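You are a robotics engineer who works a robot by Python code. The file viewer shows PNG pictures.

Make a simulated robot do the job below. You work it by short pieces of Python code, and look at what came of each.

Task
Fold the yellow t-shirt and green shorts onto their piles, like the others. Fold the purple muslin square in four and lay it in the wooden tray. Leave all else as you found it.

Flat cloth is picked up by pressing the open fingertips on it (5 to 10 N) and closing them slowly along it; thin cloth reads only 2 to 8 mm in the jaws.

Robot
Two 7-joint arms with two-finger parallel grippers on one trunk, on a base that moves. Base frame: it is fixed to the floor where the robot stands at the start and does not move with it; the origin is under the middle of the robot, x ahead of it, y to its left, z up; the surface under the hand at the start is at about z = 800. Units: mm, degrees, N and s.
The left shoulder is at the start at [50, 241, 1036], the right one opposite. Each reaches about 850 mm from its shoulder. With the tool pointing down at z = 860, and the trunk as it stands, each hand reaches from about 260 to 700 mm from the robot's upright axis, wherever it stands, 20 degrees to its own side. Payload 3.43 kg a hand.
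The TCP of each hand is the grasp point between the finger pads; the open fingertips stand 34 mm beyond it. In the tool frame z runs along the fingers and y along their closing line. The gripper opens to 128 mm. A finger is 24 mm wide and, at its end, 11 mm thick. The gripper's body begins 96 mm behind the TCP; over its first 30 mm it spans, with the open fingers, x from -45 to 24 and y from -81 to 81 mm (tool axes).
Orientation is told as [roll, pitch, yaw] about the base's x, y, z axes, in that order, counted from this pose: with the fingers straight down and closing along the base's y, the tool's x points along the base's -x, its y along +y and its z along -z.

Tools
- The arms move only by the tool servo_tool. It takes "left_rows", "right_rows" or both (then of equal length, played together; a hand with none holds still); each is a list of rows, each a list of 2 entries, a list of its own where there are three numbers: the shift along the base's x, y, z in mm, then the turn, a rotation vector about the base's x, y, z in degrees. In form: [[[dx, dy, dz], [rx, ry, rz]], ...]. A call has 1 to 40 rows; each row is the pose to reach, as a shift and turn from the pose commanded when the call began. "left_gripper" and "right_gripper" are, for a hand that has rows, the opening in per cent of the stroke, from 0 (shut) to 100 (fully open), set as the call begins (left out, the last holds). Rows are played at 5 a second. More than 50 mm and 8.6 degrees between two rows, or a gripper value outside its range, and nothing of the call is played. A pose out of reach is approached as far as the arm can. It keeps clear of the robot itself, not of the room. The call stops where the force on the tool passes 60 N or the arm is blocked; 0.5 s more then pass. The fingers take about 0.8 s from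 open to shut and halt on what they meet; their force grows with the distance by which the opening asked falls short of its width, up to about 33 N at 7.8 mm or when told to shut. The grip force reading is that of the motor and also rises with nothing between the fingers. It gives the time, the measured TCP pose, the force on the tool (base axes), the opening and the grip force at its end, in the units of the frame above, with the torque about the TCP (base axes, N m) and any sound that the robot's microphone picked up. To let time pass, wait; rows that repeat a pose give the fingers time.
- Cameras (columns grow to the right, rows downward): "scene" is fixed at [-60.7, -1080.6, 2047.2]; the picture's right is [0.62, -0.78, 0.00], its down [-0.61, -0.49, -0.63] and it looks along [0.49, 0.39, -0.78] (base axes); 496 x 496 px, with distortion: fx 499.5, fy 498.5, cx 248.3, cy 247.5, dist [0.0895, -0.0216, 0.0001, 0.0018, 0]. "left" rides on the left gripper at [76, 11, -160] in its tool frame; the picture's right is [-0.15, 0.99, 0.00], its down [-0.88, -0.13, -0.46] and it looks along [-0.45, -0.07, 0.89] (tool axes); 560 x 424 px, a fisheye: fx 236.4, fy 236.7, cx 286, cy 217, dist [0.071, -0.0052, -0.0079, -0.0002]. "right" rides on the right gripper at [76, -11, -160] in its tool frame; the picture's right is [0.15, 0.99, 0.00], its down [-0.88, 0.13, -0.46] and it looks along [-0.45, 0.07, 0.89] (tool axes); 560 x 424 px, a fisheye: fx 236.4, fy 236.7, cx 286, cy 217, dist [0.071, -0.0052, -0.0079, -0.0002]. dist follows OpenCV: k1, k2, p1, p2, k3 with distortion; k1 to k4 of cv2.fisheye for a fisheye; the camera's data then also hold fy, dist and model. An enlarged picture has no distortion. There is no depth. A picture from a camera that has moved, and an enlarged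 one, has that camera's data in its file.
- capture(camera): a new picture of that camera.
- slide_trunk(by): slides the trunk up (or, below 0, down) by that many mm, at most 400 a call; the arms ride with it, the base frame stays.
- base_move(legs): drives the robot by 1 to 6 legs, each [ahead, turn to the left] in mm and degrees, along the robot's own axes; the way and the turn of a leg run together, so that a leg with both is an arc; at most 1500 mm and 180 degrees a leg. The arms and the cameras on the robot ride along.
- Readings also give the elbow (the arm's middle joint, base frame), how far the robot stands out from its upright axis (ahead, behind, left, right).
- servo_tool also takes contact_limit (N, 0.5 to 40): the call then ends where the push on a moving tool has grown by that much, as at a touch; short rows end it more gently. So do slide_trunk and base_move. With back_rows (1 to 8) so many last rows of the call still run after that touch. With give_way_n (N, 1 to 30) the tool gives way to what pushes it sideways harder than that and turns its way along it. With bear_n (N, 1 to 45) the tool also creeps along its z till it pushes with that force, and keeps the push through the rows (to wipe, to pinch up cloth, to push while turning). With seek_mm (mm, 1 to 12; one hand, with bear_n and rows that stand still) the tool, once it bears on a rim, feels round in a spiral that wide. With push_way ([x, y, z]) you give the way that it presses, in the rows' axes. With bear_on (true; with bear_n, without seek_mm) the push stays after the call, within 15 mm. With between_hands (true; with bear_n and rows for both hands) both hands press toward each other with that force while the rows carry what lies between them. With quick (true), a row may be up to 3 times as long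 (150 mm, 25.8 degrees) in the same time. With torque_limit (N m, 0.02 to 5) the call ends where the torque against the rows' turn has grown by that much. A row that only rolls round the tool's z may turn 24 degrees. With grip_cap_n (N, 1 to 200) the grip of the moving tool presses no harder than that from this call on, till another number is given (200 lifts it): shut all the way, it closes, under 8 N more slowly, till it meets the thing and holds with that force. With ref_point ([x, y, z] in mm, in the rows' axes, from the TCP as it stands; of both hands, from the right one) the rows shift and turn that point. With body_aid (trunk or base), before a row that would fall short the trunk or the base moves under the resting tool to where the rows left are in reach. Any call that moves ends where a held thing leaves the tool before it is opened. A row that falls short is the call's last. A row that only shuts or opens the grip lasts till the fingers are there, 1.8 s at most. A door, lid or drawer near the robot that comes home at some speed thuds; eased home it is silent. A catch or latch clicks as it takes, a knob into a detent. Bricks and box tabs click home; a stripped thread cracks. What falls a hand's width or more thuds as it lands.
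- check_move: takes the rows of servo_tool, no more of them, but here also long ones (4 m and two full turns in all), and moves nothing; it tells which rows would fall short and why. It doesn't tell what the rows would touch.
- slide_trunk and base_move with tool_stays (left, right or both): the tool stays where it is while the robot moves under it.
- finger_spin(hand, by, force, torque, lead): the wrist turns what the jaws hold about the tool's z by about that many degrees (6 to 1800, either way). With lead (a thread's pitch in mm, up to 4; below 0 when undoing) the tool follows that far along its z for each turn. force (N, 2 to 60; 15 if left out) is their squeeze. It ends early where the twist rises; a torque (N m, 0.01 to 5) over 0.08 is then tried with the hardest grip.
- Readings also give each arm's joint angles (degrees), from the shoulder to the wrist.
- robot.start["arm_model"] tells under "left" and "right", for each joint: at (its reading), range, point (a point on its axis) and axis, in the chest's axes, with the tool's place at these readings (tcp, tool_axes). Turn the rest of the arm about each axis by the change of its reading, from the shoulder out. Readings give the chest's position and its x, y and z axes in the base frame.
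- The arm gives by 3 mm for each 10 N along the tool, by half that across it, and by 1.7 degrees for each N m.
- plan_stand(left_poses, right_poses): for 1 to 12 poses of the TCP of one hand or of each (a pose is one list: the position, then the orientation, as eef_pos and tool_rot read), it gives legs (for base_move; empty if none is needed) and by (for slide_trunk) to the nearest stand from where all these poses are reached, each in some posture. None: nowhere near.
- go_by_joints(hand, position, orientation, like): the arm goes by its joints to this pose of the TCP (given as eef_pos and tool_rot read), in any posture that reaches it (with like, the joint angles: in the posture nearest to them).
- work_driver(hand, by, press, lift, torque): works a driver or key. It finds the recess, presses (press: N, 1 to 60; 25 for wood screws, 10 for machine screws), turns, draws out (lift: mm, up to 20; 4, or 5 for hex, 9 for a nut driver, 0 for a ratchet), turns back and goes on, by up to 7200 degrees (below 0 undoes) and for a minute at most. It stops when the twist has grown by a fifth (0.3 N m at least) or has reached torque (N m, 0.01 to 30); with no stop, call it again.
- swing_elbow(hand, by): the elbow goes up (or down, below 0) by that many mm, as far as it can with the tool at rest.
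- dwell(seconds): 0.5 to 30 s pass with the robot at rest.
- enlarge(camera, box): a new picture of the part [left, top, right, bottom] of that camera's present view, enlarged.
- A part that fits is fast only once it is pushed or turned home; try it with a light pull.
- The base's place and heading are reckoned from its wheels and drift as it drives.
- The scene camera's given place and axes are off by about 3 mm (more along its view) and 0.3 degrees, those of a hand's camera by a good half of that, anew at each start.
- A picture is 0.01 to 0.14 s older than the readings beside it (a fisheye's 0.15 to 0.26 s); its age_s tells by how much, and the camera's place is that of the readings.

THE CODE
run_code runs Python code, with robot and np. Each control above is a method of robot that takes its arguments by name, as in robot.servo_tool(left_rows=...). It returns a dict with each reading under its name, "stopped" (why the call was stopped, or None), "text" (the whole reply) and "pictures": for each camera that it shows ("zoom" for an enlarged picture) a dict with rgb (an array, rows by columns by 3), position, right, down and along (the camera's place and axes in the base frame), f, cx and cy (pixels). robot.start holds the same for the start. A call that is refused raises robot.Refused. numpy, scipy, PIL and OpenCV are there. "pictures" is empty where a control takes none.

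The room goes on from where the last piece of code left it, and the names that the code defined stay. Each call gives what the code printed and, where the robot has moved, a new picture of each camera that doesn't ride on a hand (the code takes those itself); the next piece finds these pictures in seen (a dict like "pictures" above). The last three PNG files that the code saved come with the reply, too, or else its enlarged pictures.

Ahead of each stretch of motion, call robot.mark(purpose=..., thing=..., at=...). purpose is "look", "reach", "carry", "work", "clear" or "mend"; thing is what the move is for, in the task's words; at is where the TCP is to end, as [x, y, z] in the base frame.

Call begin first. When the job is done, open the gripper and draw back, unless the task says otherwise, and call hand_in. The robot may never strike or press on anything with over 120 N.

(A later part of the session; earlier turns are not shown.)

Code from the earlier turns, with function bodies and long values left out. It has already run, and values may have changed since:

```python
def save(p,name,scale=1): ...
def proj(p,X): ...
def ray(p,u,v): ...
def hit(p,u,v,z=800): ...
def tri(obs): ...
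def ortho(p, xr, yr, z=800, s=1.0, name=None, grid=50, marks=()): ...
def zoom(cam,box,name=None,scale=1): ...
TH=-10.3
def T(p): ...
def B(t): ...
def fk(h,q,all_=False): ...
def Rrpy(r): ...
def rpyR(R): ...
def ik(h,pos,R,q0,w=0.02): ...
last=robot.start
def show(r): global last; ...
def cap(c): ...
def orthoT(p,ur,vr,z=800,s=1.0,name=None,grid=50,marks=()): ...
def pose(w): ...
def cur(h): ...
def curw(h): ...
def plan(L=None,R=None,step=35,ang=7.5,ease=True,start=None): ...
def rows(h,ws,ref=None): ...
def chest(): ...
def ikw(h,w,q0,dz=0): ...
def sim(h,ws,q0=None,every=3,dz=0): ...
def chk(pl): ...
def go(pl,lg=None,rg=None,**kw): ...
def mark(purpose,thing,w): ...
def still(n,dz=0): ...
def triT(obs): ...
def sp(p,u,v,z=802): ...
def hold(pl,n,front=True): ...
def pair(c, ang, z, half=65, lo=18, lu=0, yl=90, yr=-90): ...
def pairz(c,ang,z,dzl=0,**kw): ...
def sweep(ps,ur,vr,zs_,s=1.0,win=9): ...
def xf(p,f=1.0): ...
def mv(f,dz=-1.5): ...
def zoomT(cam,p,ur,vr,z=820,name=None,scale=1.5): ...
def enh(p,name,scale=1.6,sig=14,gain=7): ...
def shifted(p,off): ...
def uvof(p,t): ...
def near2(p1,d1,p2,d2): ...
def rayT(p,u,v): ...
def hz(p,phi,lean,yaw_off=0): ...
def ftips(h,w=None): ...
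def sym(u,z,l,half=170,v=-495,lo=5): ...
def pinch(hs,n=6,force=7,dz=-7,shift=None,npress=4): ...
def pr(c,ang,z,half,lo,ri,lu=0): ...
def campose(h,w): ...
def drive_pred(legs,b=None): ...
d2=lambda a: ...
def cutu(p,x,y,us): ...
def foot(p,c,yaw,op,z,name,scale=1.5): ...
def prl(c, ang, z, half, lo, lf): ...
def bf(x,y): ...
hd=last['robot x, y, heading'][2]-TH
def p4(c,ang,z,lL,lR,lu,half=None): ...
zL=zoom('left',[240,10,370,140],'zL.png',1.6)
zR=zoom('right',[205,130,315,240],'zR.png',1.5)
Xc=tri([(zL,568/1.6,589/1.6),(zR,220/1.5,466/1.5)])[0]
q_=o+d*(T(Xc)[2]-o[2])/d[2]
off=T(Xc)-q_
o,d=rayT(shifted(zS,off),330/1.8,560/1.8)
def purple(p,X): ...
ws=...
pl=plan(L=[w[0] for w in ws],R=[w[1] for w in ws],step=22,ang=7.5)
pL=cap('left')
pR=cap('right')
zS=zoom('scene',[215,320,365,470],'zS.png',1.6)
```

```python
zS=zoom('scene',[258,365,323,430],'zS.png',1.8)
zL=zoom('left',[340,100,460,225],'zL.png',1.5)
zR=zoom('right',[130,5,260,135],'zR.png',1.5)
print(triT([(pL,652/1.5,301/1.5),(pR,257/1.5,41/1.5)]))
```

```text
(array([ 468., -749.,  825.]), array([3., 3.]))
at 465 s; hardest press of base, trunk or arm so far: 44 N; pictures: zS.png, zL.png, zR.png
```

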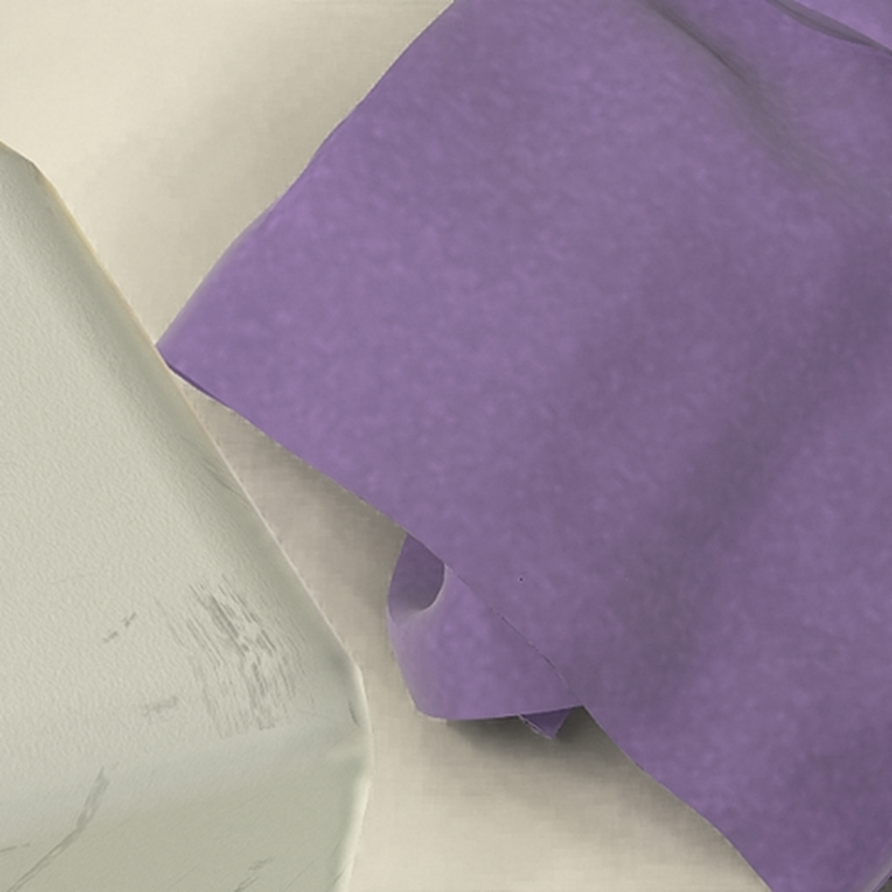

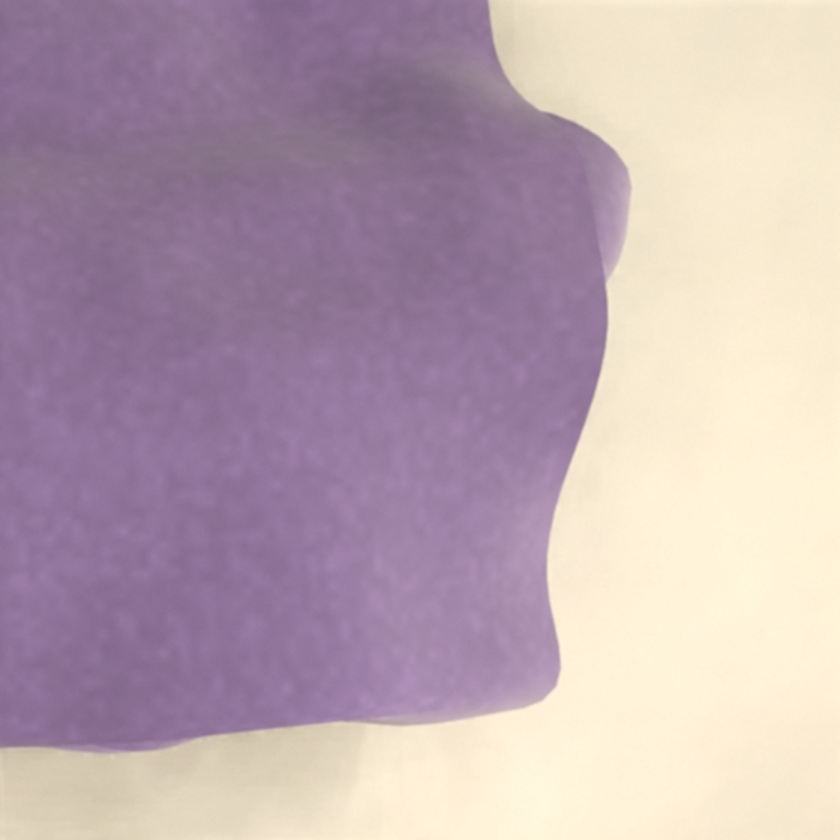

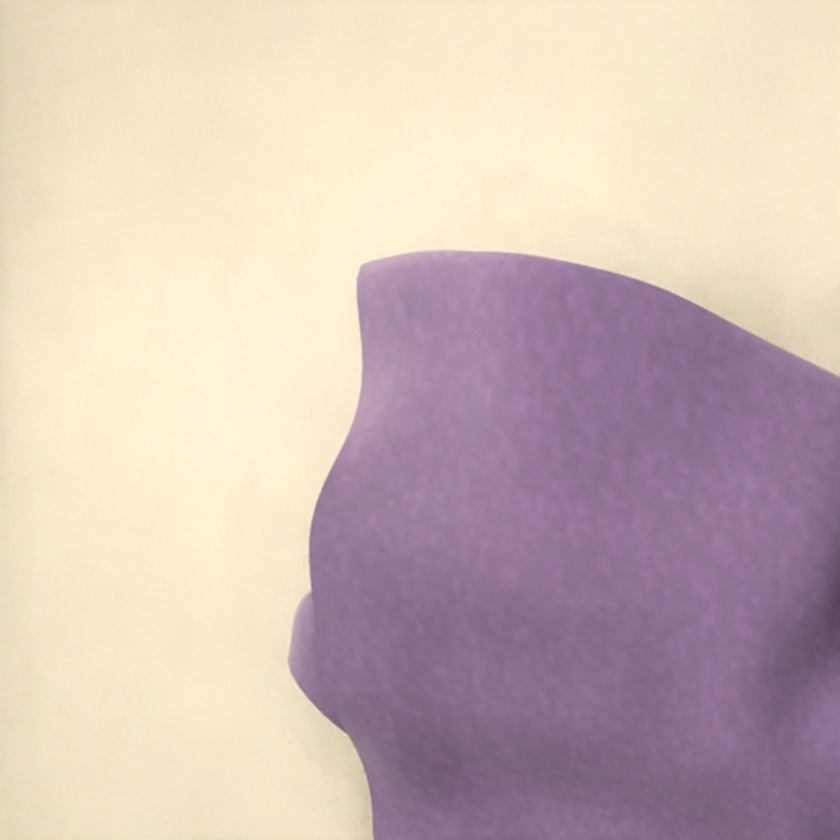

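```python
w0=p4(bf(566,-15),hd+90,862,16,16,-6)
Lw=[w0[0],[*bf(520,170),915,hd+130,*(10*d2(hd+90))],[*bf(440,260),915,hd+180,*(8*d2(hd+90))]]
Rw=[w0[1],[*bf(500,-40),900,hd-130,*(-8*d2(hd+90))],[*bf(425,48),865,hd-180,0,0]]
pl=hold(plan(L=Lw,R=Rw,step=28,ang=8.3),2)
sim('left',pl['left'],every=30); sim('right',pl['right'],every=5)
chk(pl)
mark('mend','purple muslin square',Rw[-1])
r=go(pl,36,36)
pL=cap('left'); pR=cap('right'); ps=cap('scene'); save(pL,'l.png',1.5)
zR=zoom('right',[200,80,370,250],'zR.png',1.6)
```

```text
l 0 [ 615 -750  822  100    3   17] q [ 88  17 -92  59 -74  81 -49] e0.0 elb [ 366 -529 1094] wr [ 630 -673 1080]
l 15 [ 458 -564  915  190   -1    8] q [108  60 -98 106 -74  89  46] e0.0 elb [ 198 -368 1154] wr [ 452 -527 1182]
r 0 [ 638 -874  822  -79    9  -15] q [  94   19 -103   60  -64   77  -54] e0.0 elb [  473 -1157  1120] wr [ 680 -943 1080]
r 5 [ 620 -867  887  -93    6  -12] q [ 103   21 -104   69  -64   79  -32] e0.0 elb [  466 -1165  1166] wr [ 647 -925 1150]
r 10 [ 547 -834  898 -133    1   -6] q [ 114   16 -111   86  -64   73   27] e0.0 elb [  453 -1140  1218] wr [ 551 -860 1167]
r 15 [ 481 -775  865 -170    0    0] q [ 117   -1 -116   86  -59   69   74] e0.0 elb [  437 -1055  1234] wr [ 482 -775 1135]
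check 16 every row is in reach
t=469.4 stop=None
 l T[ 457.8 -558.9  948.4] rot[   8.1    0.1 -179.9] F[1.  0.5 0.4] w=35.9 g=0.1 q[ 110.   60. -100.  106.  -73.   88.   46.]
 r T[ 481.3 -775.2  899.5] rot[  0.1   0.  179.8] F[1.4 0.3 0.4] w=35.9 g=0.0 q[ 118.   -1. -117.   86.  -58.   68.   74.]
 base T[  72. -898.    0.] hd 10.3 chest [ -88. -895. 1103.] left joints allow a turn about the tool's z of: [220.0, -130.0] | right joints allow a turn about the tool's z of: [110.0, -250.0] | hardest press of base, trunk or arm so far: 44 N | stops so far: 2
at 469 s; hardest press of base, trunk or arm so far: 44 N; pictures: scene, l.png, zR.png
```

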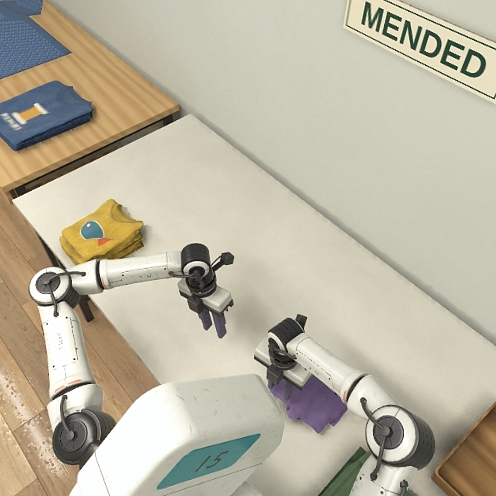

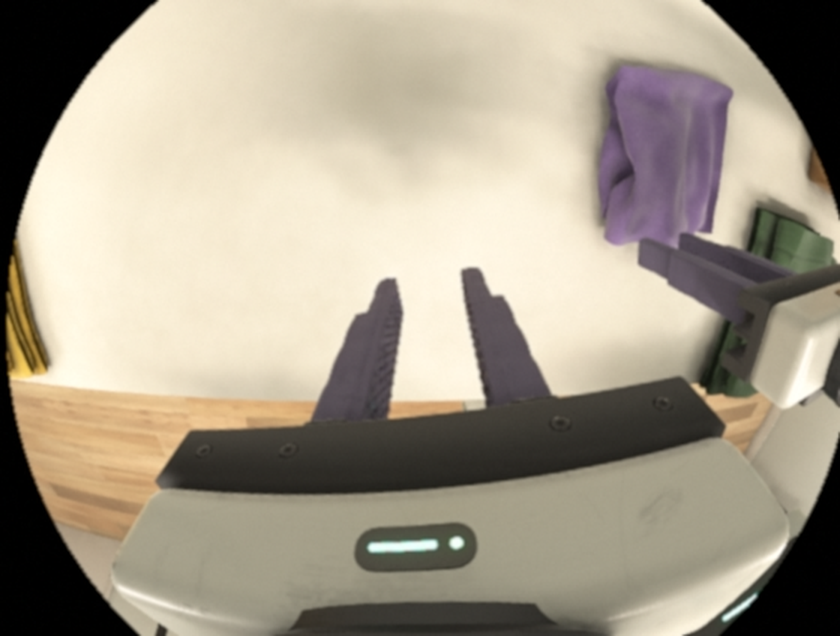

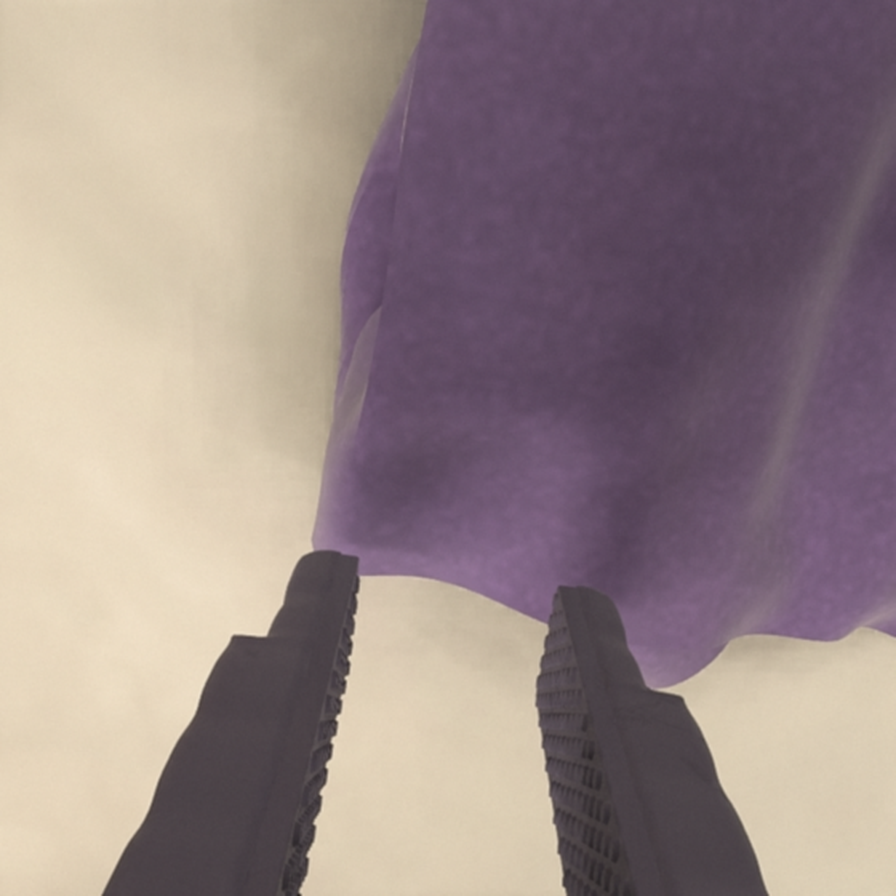

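```python
zL=zoom('left',[380,70,480,180],'zL.png',1.7)
foot(zR,bf(425,48),hd,36,(802,820),'f.png',1.6)
foot(zL,bf(425,48),hd,36,(802,820),'f2.png',1.7)
```

```text
at 469 s; hardest press of base, trunk or arm so far: 44 N; pictures: zL.png, f.png, f2.png
```

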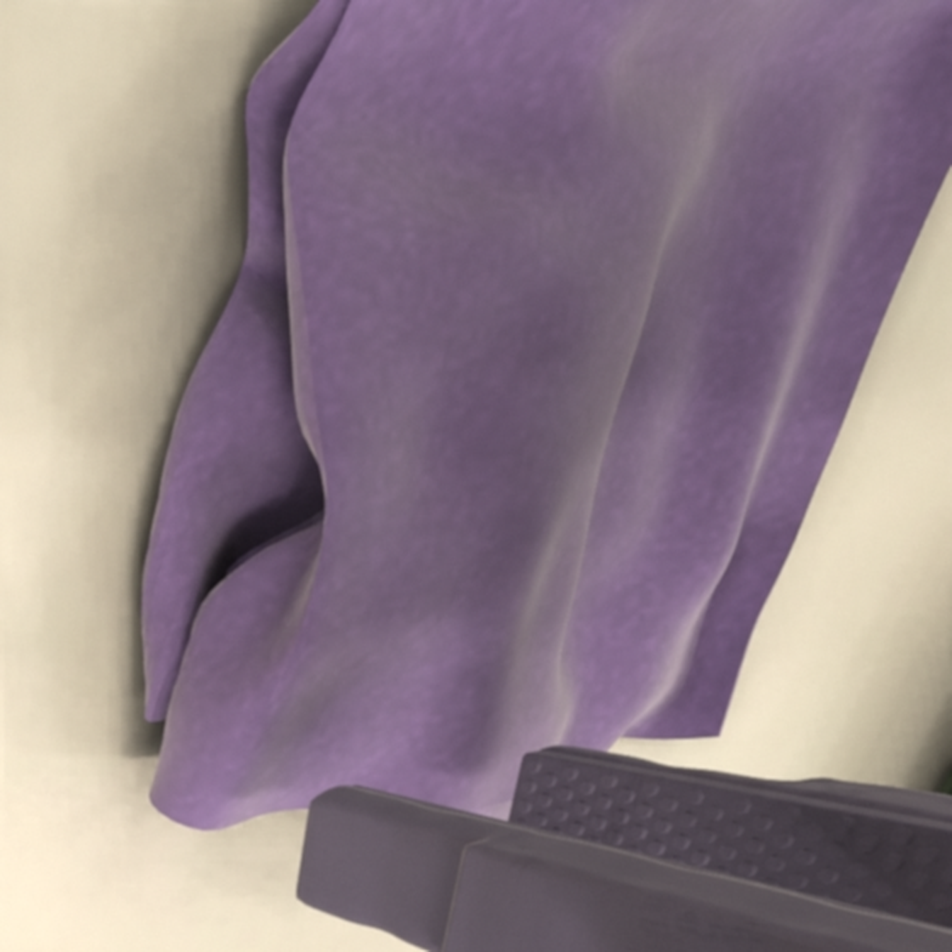

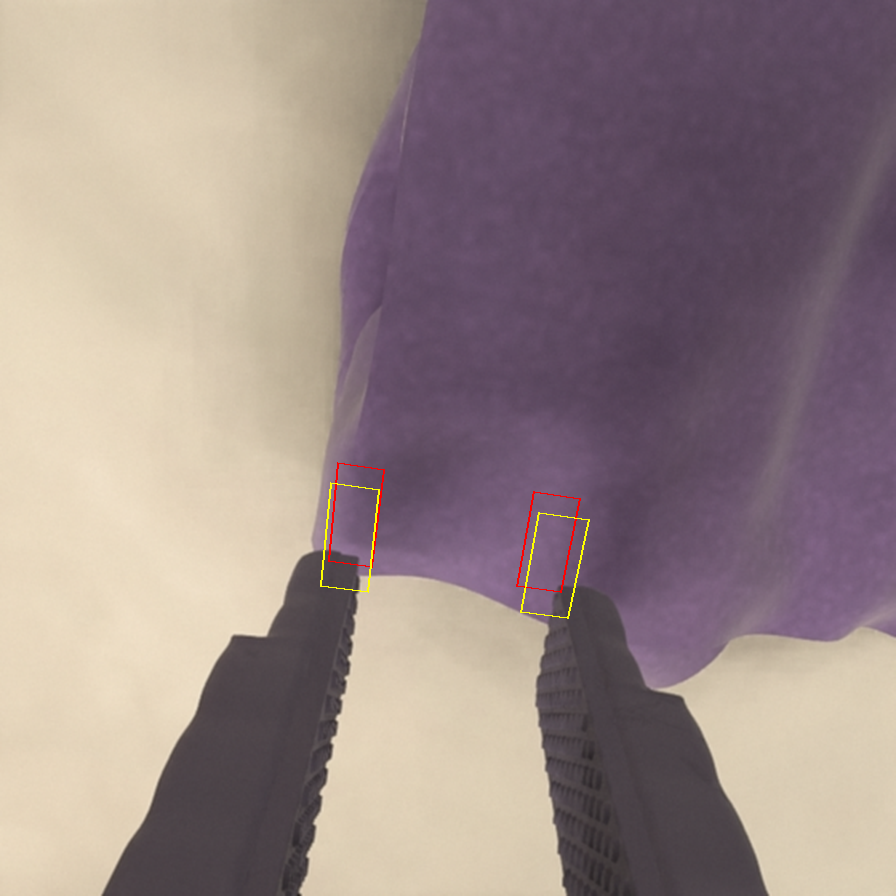

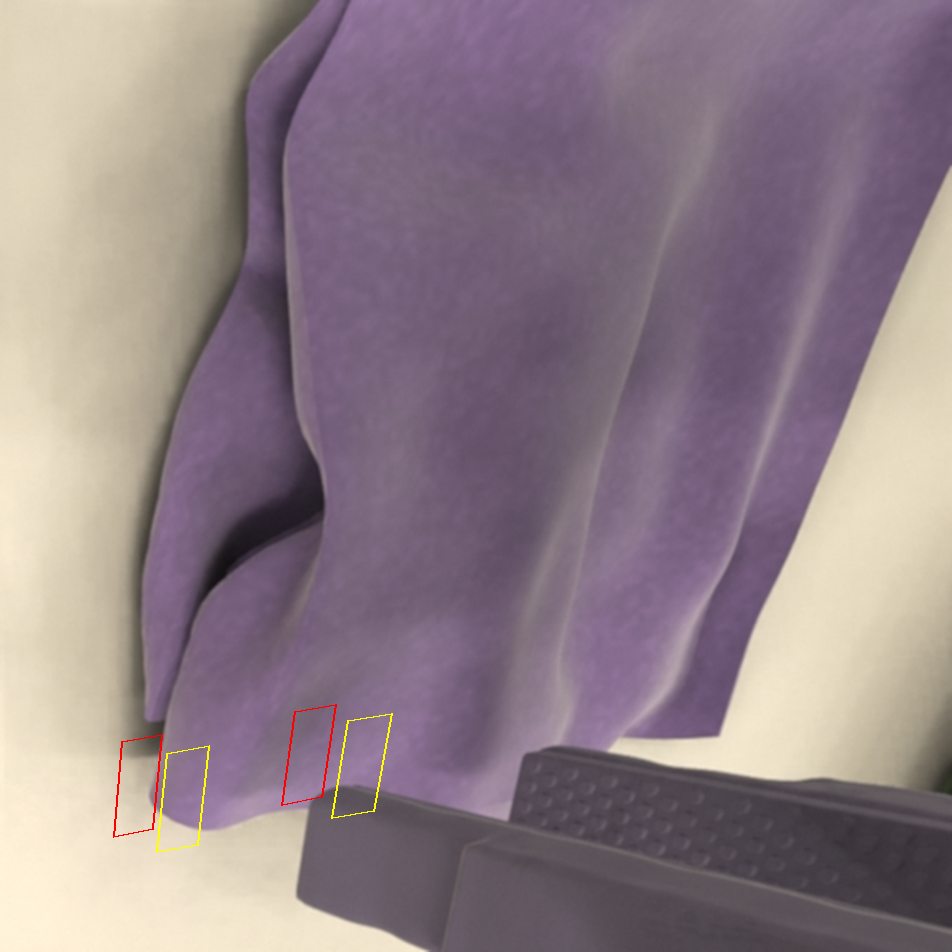

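```python
Rw=[[*bf(422,57),835,hd-180,0,0],[*bf(422,57),811,hd-180,0,0]]
mark('mend','purple muslin square',Rw[-1])
r=go(plan(R=Rw,step=16),rg=30)
r=pinch(['right'],n=5,force=6,dz=-8,npress=3)
zR=zoom('right',[200,80,370,250],'zR.png',1.4)
Rw=[[*bf(432,45),850,hd-178,0,0],[*bf(485,-25),905,hd-150,*(-10*d2(hd+90))]]
r=go(plan(R=Rw,step=22),rg=0,grip_cap_n=200)
pL=cap('left'); pR=cap('right'); ps=cap('scene'); save(pR,'r.png',1.5)
zL=zoom('left',[370,10,540,190],'zL.png',1.7)
```

```text
t=470.7 stop=None
 l T[ 458.1 -559.1  948.4] rot[   8.     0.1 -180. ] F[0.9 0.5 0. ] w=35.9 g=0.1 q[ 110.   60. -100.  106.  -73.   88.   46.]
 r T[ 477.4 -766.7  844.6] rot[  -0.3    0.  -179.9] F[-0.1  1.2  1.5] w=30.0 g=0.0 q[ 112.   -4. -120.   85.  -62.   62.   76.]
 base T[  72. -898.    0.] hd 10.3 chest [ -88. -895. 1103.] right joints allow a turn about the tool's z of: [110.0, -250.0] | hardest press of base, trunk or arm so far: 44 N | stops so far: 2
t=471.7 stop=None
 l T[ 458.1 -559.   948.4] rot[   8.     0.1 -180. ] F[0.9 0.6 0.1] w=35.9 g=0.1 q[ 110.   60. -100.  106.  -73.   88.   46.]
 r T[ 477.2 -766.6  837.1] rot[  -0.3    0.1 -179.9] F[1.8 1.  1.6] w=30.0 g=0.0 q[ 112.   -4. -121.   85.  -63.   62.   76.]
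 base T[  72. -898.    0.] hd 10.3 chest [ -88. -895. 1103.] right joints allow a turn about the tool's z of: [100.0, -250.0] | hardest press of base, trunk or arm so far: 44 N | stops so far: 2
t=477.7 stop=None
 l T[ 458.  -559.1  948.6] rot[   8.     0.1 -180. ] F[0.9 0.7 0.1] w=35.9 g=0.1 q[ 110.   60. -100.  106.  -73.   88.   46.]
 r T[ 476.9 -766.5  835.7] rot[  -0.3    0.3 -179.9] F[-0.8 -0.5  6.1] w=2.0 g=4.0 q[ 111.   -4. -121.   86.  -63.   61.   76.]
 base T[  72. -898.    0.] hd 10.3 chest [ -89. -895. 1103.] right joints allow a turn about the tool's z of: [100.0, -250.0] | hardest press of base, trunk or arm so far: 44 N | stops so far: 2
t=480.0 stop=None
 l T[ 458.1 -558.9  948.4] rot[   8.     0.1 -180. ] F[1.3 0.9 0.9] w=35.9 g=0.0 q[ 110.   60. -100.  106.  -73.   88.   46.]
 r T[ 554.8 -842.4  937.4] rot[  -8.6    4.7 -150.3] F[1.3 3.1 0.3] w=2.0 g=3.8 q[ 113.   19. -110.   86.  -62.   71.   30.]
 base T[  72. -898.    0.] hd 10.3 chest [ -88. -895. 1103.] right joints allow a turn about the tool's z of: [160.0, -200.0] | hardest press of base, trunk or arm so far: 44 N | stops so far: 2
at 480 s; hardest press of base, trunk or arm so far: 44 N; pictures: scene, zR.png, r.png, zL.png
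```

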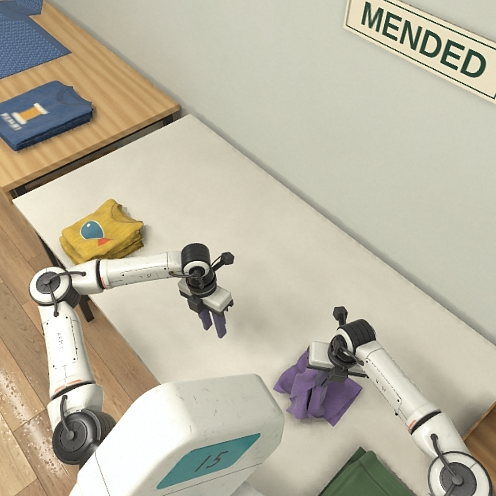

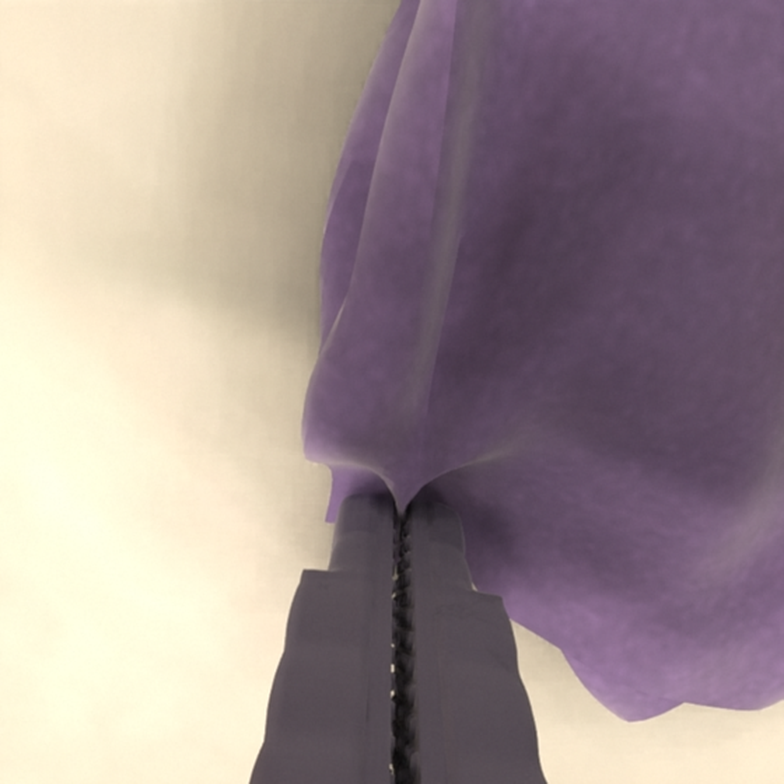

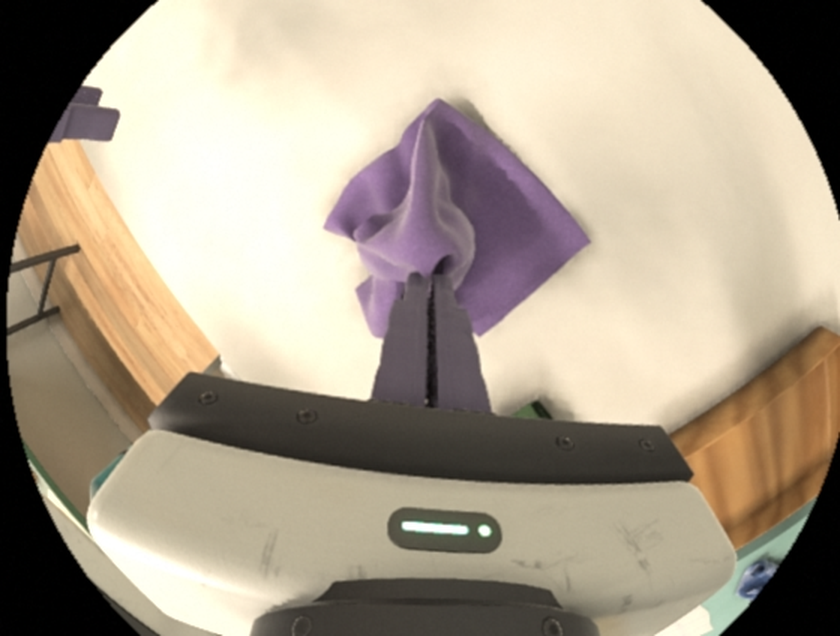

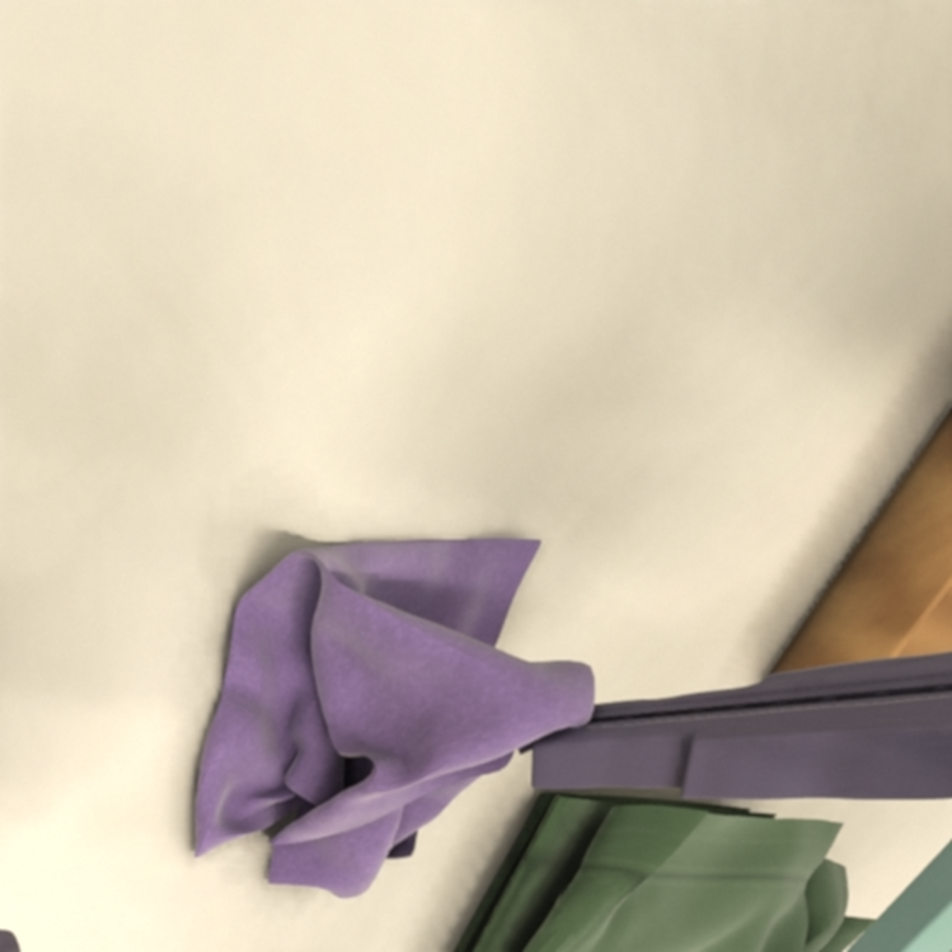

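```python
def tb(P):
    bb=last['robot x, y, heading']; p=T([bb[0],bb[1],0])[:2]; h=bb[2]-TH
    return np.array([(P[:2]-p)@d2(h),(P[:2]-p)@d2(h+90),P[2]]).round()
Fb=T(hit(zL,197/1.7,857/1.7,802)); print(tb(Fb),tb(T(hit(pR,324/1.5,228/1.5,802))),'fold mid',tb(T(hit(zL,235/1.7,603/1.7,803))),'centre',tb(T(hit(pR,438/1.5,99/1.5,806))))
x0,y0,_=tb(Fb)
Rw=[[*bf(505,-45),905,hd-120,*(-18*d2(hd+90))],[*bf(525,-58),900,hd-92,*(-24*d2(hd+90))]]
Lw=[[*bf(455,170),900,hd+225,*(8*d2(hd+90))],[*bf(x0+32,y0-12),850,hd+268,*(5*d2(hd+90))]]
pl=plan(L=Lw,R=Rw,step=28,ang=8.3)
sim('left',pl['left'],every=30); sim('right',pl['right'],every=30)
chk(pl)
mark('mend','purple muslin square',Lw[-1])
r=go(pl,lg=46)
pL=cap('left'); pR=cap('right'); save(pR,'r.png',1.5)
zL=zoom('left',[190,60,390,260],'zL.png',1.6)
foot(zL,Lw[-1][:2],Lw[-1][3],46,(802,),'f.png',1.6)
```

```text
[437.  70. 802.] [439.  77. 802.] fold mid [573.  62. 803.] centre [585.  63. 806.]
l 0 [ 462 -571  915  195   -2    8] q [ 110   58 -100  106  -73   88   51] e0.0 elb [ 203 -371 1160] wr [ 455 -534 1182]
l 11 [ 523 -757  850  278   -1    5] q [ 106   23 -108   94  -74   73  154] e0.0 elb [ 341 -499 1178] wr [ 519 -734 1119]
r 0 [ 556 -839  904 -137    2  -10] q [ 113   20 -110   87  -62   71   27] e0.0 elb [  453 -1163  1213] wr [ 566 -888 1169]
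r 11 [ 599 -861  900  -82    4  -24] q [ 102   32 -100   83  -64   70  -41] e0.0 elb [  455 -1222  1155] wr [ 618 -969 1147]
check 12 every row is in reach
t=482.9 stop=None
 l T[ 522.1 -754.4  884.2] rot[  0.2  -5.  -91.6] F[1.7 0.6 0.9] w=45.6 g=0.1 q[ 106.   23. -108.   94.  -74.   73.  155.]
 r T[ 601.5 -874.3  931.1] rot[ -0.9  24.2 -92.4] F[0.1 0.2 0.3] w=2.0 g=4.6 q[ 102.   32. -100.   83.  -63.   69.  -41.]
 base T[  72. -898.    0.] hd 10.3 chest [ -89. -895. 1103.] left joints allow a turn about the tool's z of: [320.0, -20.0] | right joints allow a turn about the tool's z of: [240.0, -130.0] | hardest press of base, trunk or arm so far: 44 N | stops so far: 2
at 483 s; hardest press of base, trunk or arm so far: 44 N; pictures: scene, r.png, zL.png, f.png
```

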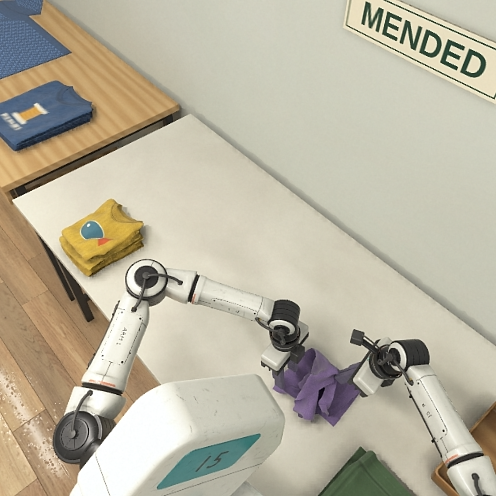

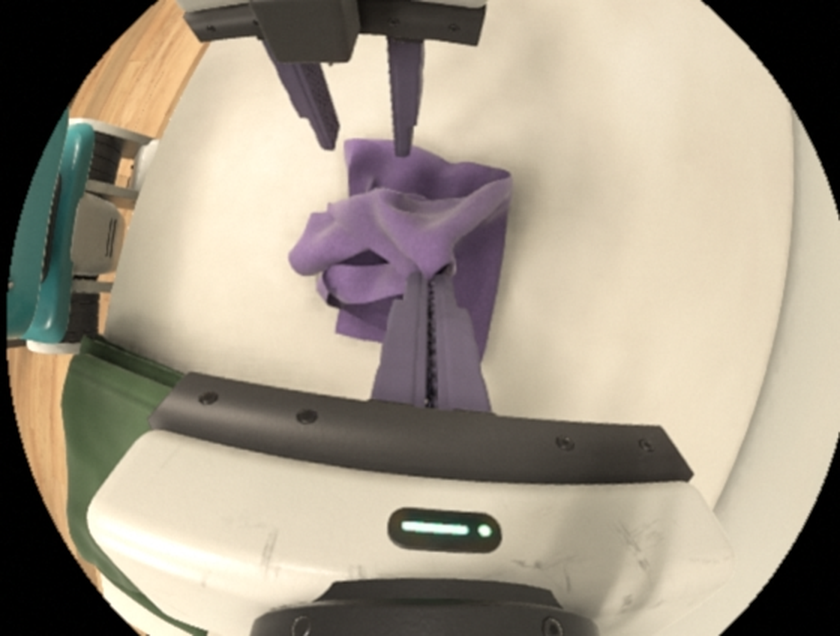

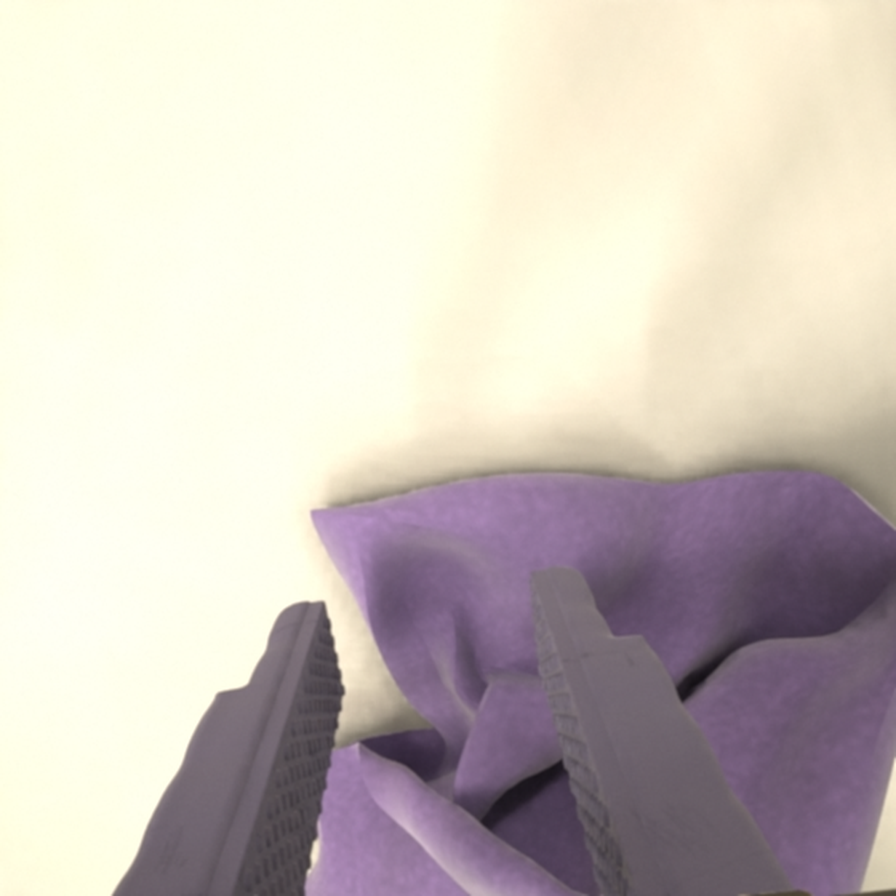

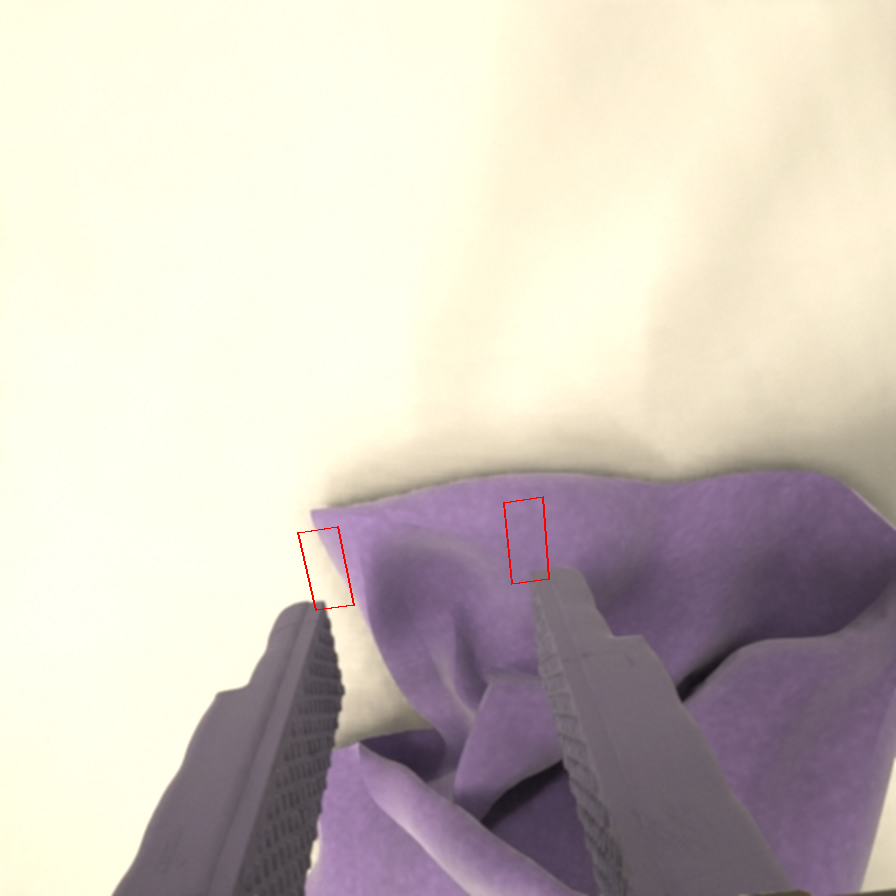

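```python
cF=bf(x0+37,y0-4)
Lw=[[*cF,825,hd+270,*(3*d2(hd+90))],[*cF,811,hd+270,*(2*d2(hd+90))]]
mark('mend','purple muslin square',Lw[-1])
r=go(plan(L=Lw,step=15))
r=pinch(['left'],n=6,force=8,dz=-8,npress=3)
pR=cap('right'); save(pR,'r.png',1.5)
zL=zoom('left',[190,80,370,260],'zL.png',1.5)
```

```text
t=484.3 stop=None
 l T[ 526.8 -747.8  845.1] rot[ -0.3  -2.4 -90.4] F[ 1.5 -0.8  1.5] w=45.6 g=0.0 q[ 103.   21. -111.   91.  -76.   71.  156.]
 r T[ 601.9 -874.9  930.8] rot[ -1.   24.2 -92.5] F[0.  1.1 1.2] w=2.0 g=3.7 q[ 102.   32. -100.   83.  -63.   69.  -41.]
 base T[  72. -898.    0.] hd 10.3 chest [ -88. -895. 1103.] left joints allow a turn about the tool's z of: [330.0, -30.0] | hardest press of base, trunk or arm so far: 44 N | stops so far: 2
t=485.3 stop=None
 l T[ 526.8 -747.7  835.6] rot[ -0.2  -2.4 -90.4] F[1.7 0.6 2.3] w=45.6 g=0.0 q[ 102.   21. -112.   91.  -77.   70.  156.]
 r T[ 601.8 -874.8  930.8] rot[ -1.   24.2 -92.5] F[0.1 1.1 1. ] w=2.0 g=3.7 q[ 102.   32. -100.   83.  -63.   69.  -41.]
 base T[  72. -898.    0.] hd 10.3 chest [ -88. -895. 1103.] left joints allow a turn about the tool's z of: [330.0, -30.0] | hardest press of base, trunk or arm so far: 44 N | stops so far: 2
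t=491.5 stop=None
 l T[ 527.1 -748.4  835.4] rot[  0.1  -2.4 -90.3] F[ 2.  -0.4  8. ] w=3.1 g=14.4 q[ 102.   21. -112.   91.  -78.   70.  156.]
 r T[ 601.1 -875.   931.2] rot[ -0.9  24.2 -92.5] F[-0.3  0.3  0.8] w=2.0 g=4.2 q[ 102.   32. -100.   84.  -63.   69.  -40.]
 base T[  72. -898.    0.] hd 10.3 chest [ -89. -895. 1103.] left joints allow a turn about the tool's z of: [330.0, -30.0] | hardest press of base, trunk or arm so far: 44 N | stops so far: 2
at 492 s; hardest press of base, trunk or arm so far: 44 N; pictures: scene, r.png, zL.png
```

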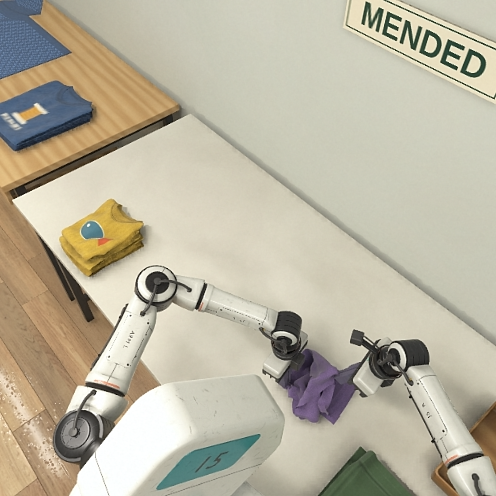

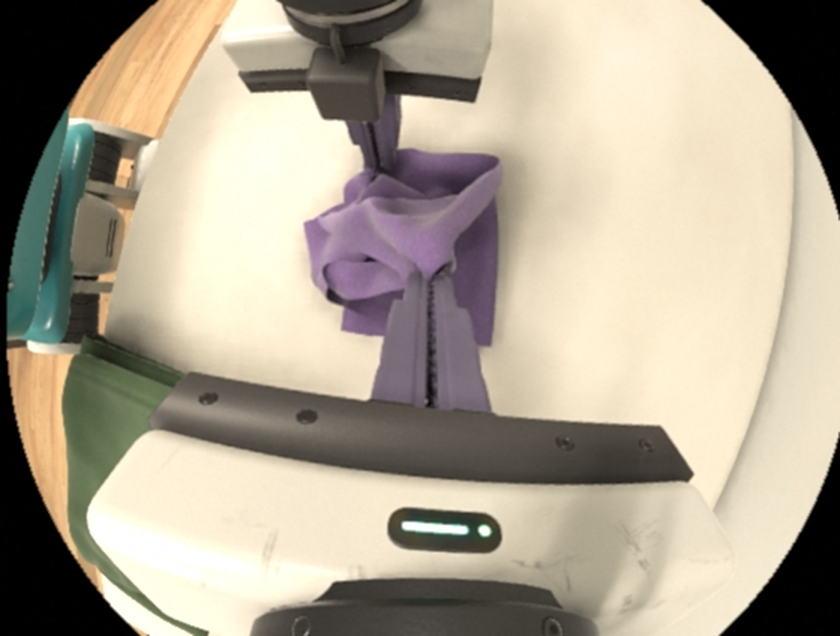

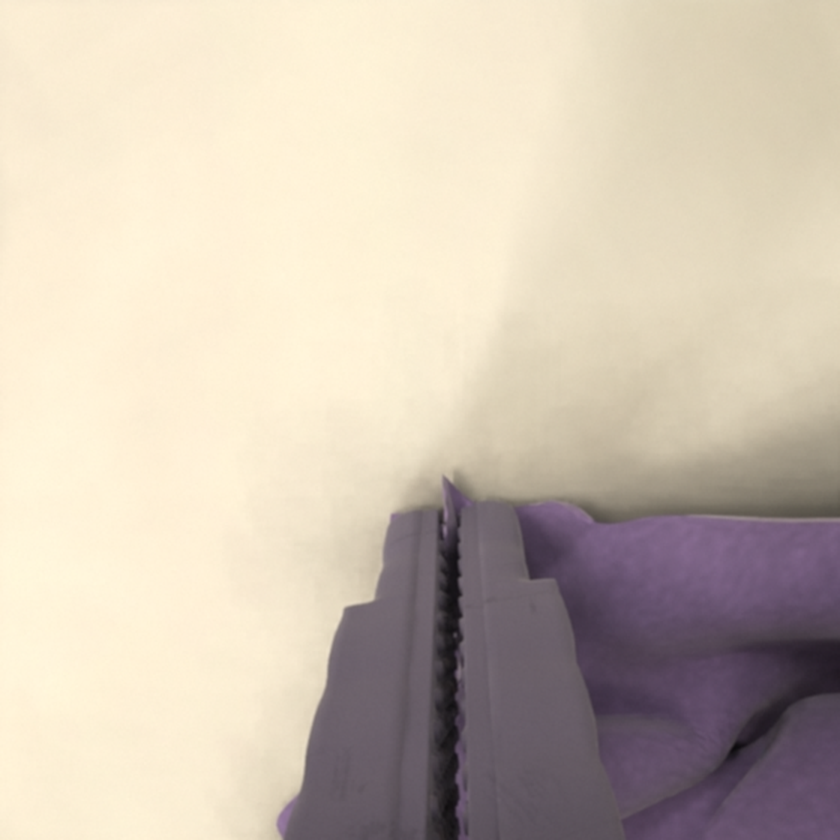

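```python
Y=d2(hd+90); X=d2(hd)
Lw=[[*bf(478,85),865,hd+255,*(3*Y)],[*bf(478,140),960,hd+215,*(6*Y)],[*bf(470,185),1035,hd+182,*(8*Y)]]
Rw=[[*bf(520,-62),925,hd-92,*(-22*Y)],[*bf(495,-75),985,hd-91,*(-14*Y)],[*bf(470,-88),1035,hd-90,*(-8*Y)]]
pl=plan(L=Lw,R=Rw,step=22,ang=8)
chk(pl)
mark('mend','purple muslin square',Lw[-1])
r=go(pl,0,0,grip_cap_n=200)
pL=cap('left'); pR=cap('right'); ps=cap('scene'); save(pL,'l.png',1.5); save(pR,'r.png',1.5)
zS=zoom('scene',[200,270,380,450],'zS.png',1.8)
```

```text
check 14 every row is in reach
t=494.8 stop=None
 l T[ 499.5 -626.9 1065.5] rot[   7.7   -0.1 -178. ] F[ 0.8 -0.2 -0.3] w=3.1 g=14.1 q[117.  42. -92.  90. -65. 100.  54.]
 r T[ 551.7 -905.3 1068.5] rot[ -0.1   8.1 -89.7] F[0.1 0.6 0.4] w=2.0 g=3.5 q[121.  27. -98.  84. -59.  92. -33.]
 base T[  72. -898.    0.] hd 10.3 chest [ -88. -895. 1103.] left joints allow a turn about the tool's z of: [230.0, -140.0] | right joints allow a turn about the tool's z of: [230.0, -140.0] | hardest press of base, trunk or arm so far: 44 N | stops so far: 2
at 496 s; hardest press of base, trunk or arm so far: 44 N; pictures: scene, l.png, r.png, zS.png
```

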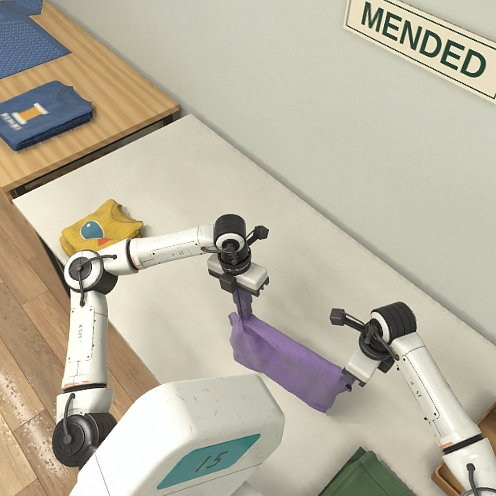

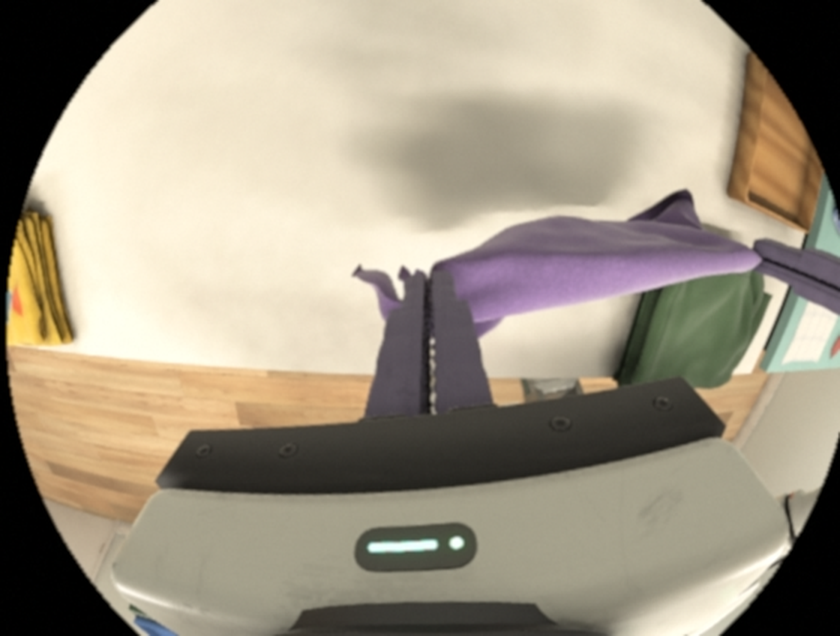

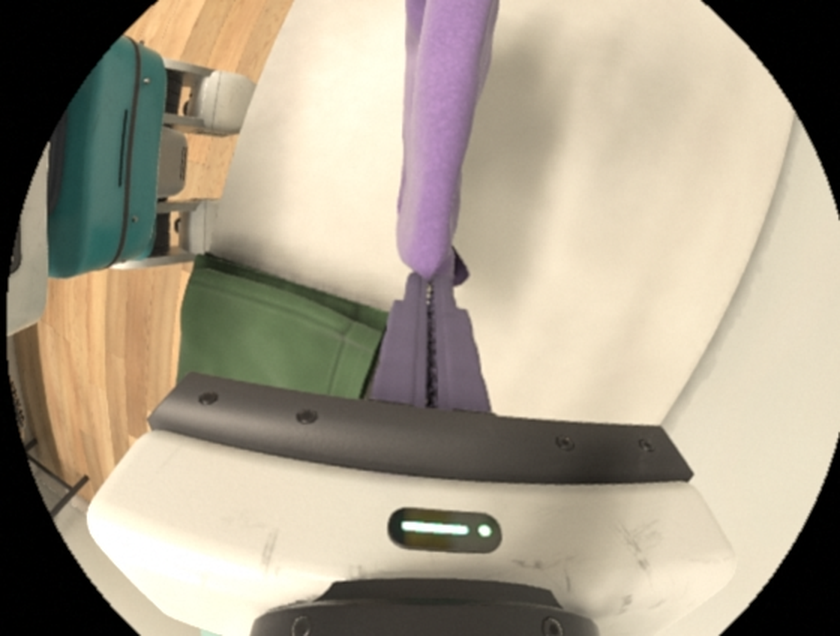

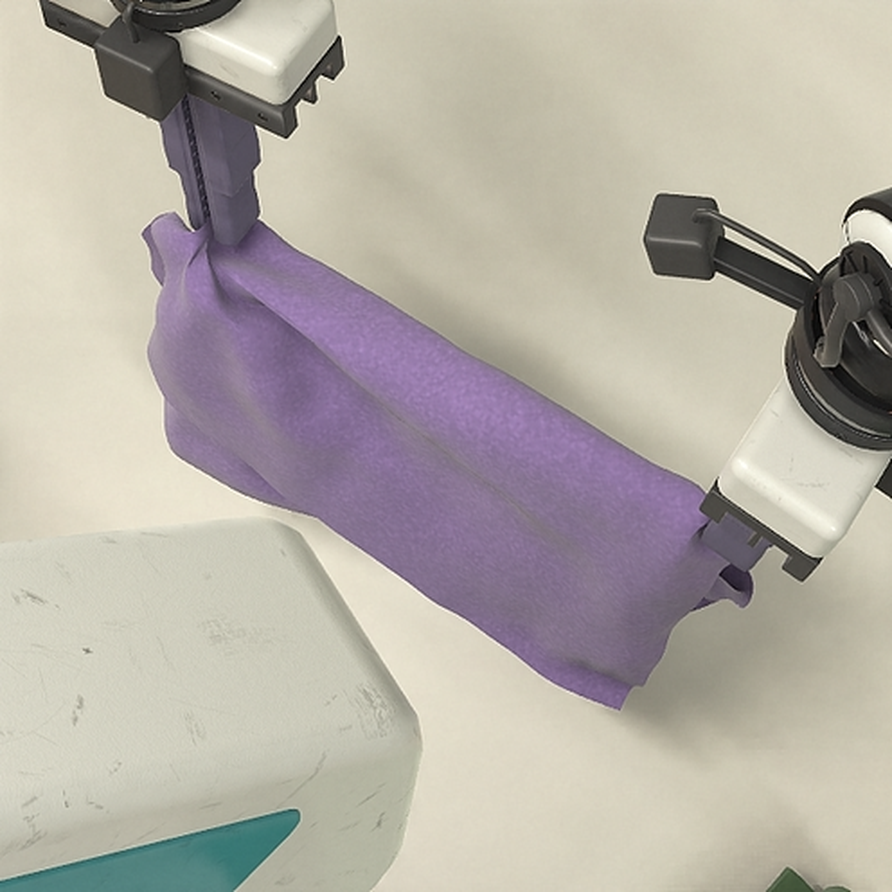

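```python
def two(x,z,lf,yl=190,yr=-92,yawL=182,loL=6,loR=6):
    return [*bf(x,yl),z,hd+yawL,*(loL*Y+lf*X)],[*bf(x,yr),z,hd-90,*(-loR*Y+lf*X)]
ws=[two(380,1035,5),two(312,1022,10),two(335,992,10),two(450,893,10),two(560,812,10,loL=2)]
pl=plan(L=[w[0] for w in ws],R=[w[1] for w in ws],step=24,ang=7.5)
sim('left',pl['left'],every=7); sim('right',pl['right'],every=30)
chk(pl)
mark('mend','purple muslin square',ws[-1][0])
r=go(pl)
pL=cap('left'); pR=cap('right'); ps=cap('scene'); save(pL,'l.png',1.5); save(pR,'r.png',1.5)
zS=zoom('scene',[205,300,385,480],'zS.png',1.8)
```

```text
l 0 [ 488 -633 1033  192   -1    7] q [117  43 -92  92 -64 100  55] e0.0 elb [ 258 -421 1213] wr [ 484 -598 1301]
l 7 [ 354 -654 1007  192    9    8] q [119  53 -91 116 -52 100  70] e0.0 elb [ 214 -388 1201] wr [ 395 -618 1272]
l 14 [ 472 -632  900  192    9    8] q [105  43 -99  95 -68  92  53] e0.0 elb [ 274 -414 1160] wr [ 513 -596 1165]
l 21 [ 589 -611  812  192    9    4] q [  93   23 -103   56  -74   89   34] e0.0 elb [ 351 -499 1116] wr [ 633 -594 1078]
r 0 [ 538 -904 1035  -79    2   -7] q [121  28 -98  87 -58  92 -31] e0.0 elb [  426 -1208  1248] wr [ 548 -938 1302]
r 21 [ 639 -889  812  -80   11   -4] q [  95   11 -108   50  -65   85  -55] e0.0 elb [  474 -1112  1122] wr [ 690 -908 1076]
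check 22 every row is in reach
t=501.3 stop=None
 l T[ 594.3 -609.2  844.9] rot[   1.7  -10.3 -177.9] F[1.6 1.  1. ] w=3.1 g=14.0 q[  93.   23. -102.   56.  -75.   90.   34.]
 r T[ 645.2 -891.   845. ] rot[-10.2   5.7 -90.4] F[-0.3  1.2  2.4] w=2.0 g=3.9 q[  94.   11. -106.   50.  -66.   86.  -54.]
 base T[  72. -898.    0.] hd 10.3 chest [ -88. -895. 1103.] left joints allow a turn about the tool's z of: [200.0, -140.0] | right joints allow a turn about the tool's z of: [240.0, -120.0] | hardest press of base, trunk or arm so far: 44 N | stops so far: 2
at 501 s; hardest press of base, trunk or arm so far: 44 N; pictures: scene, l.png, r.png, zS.png
```

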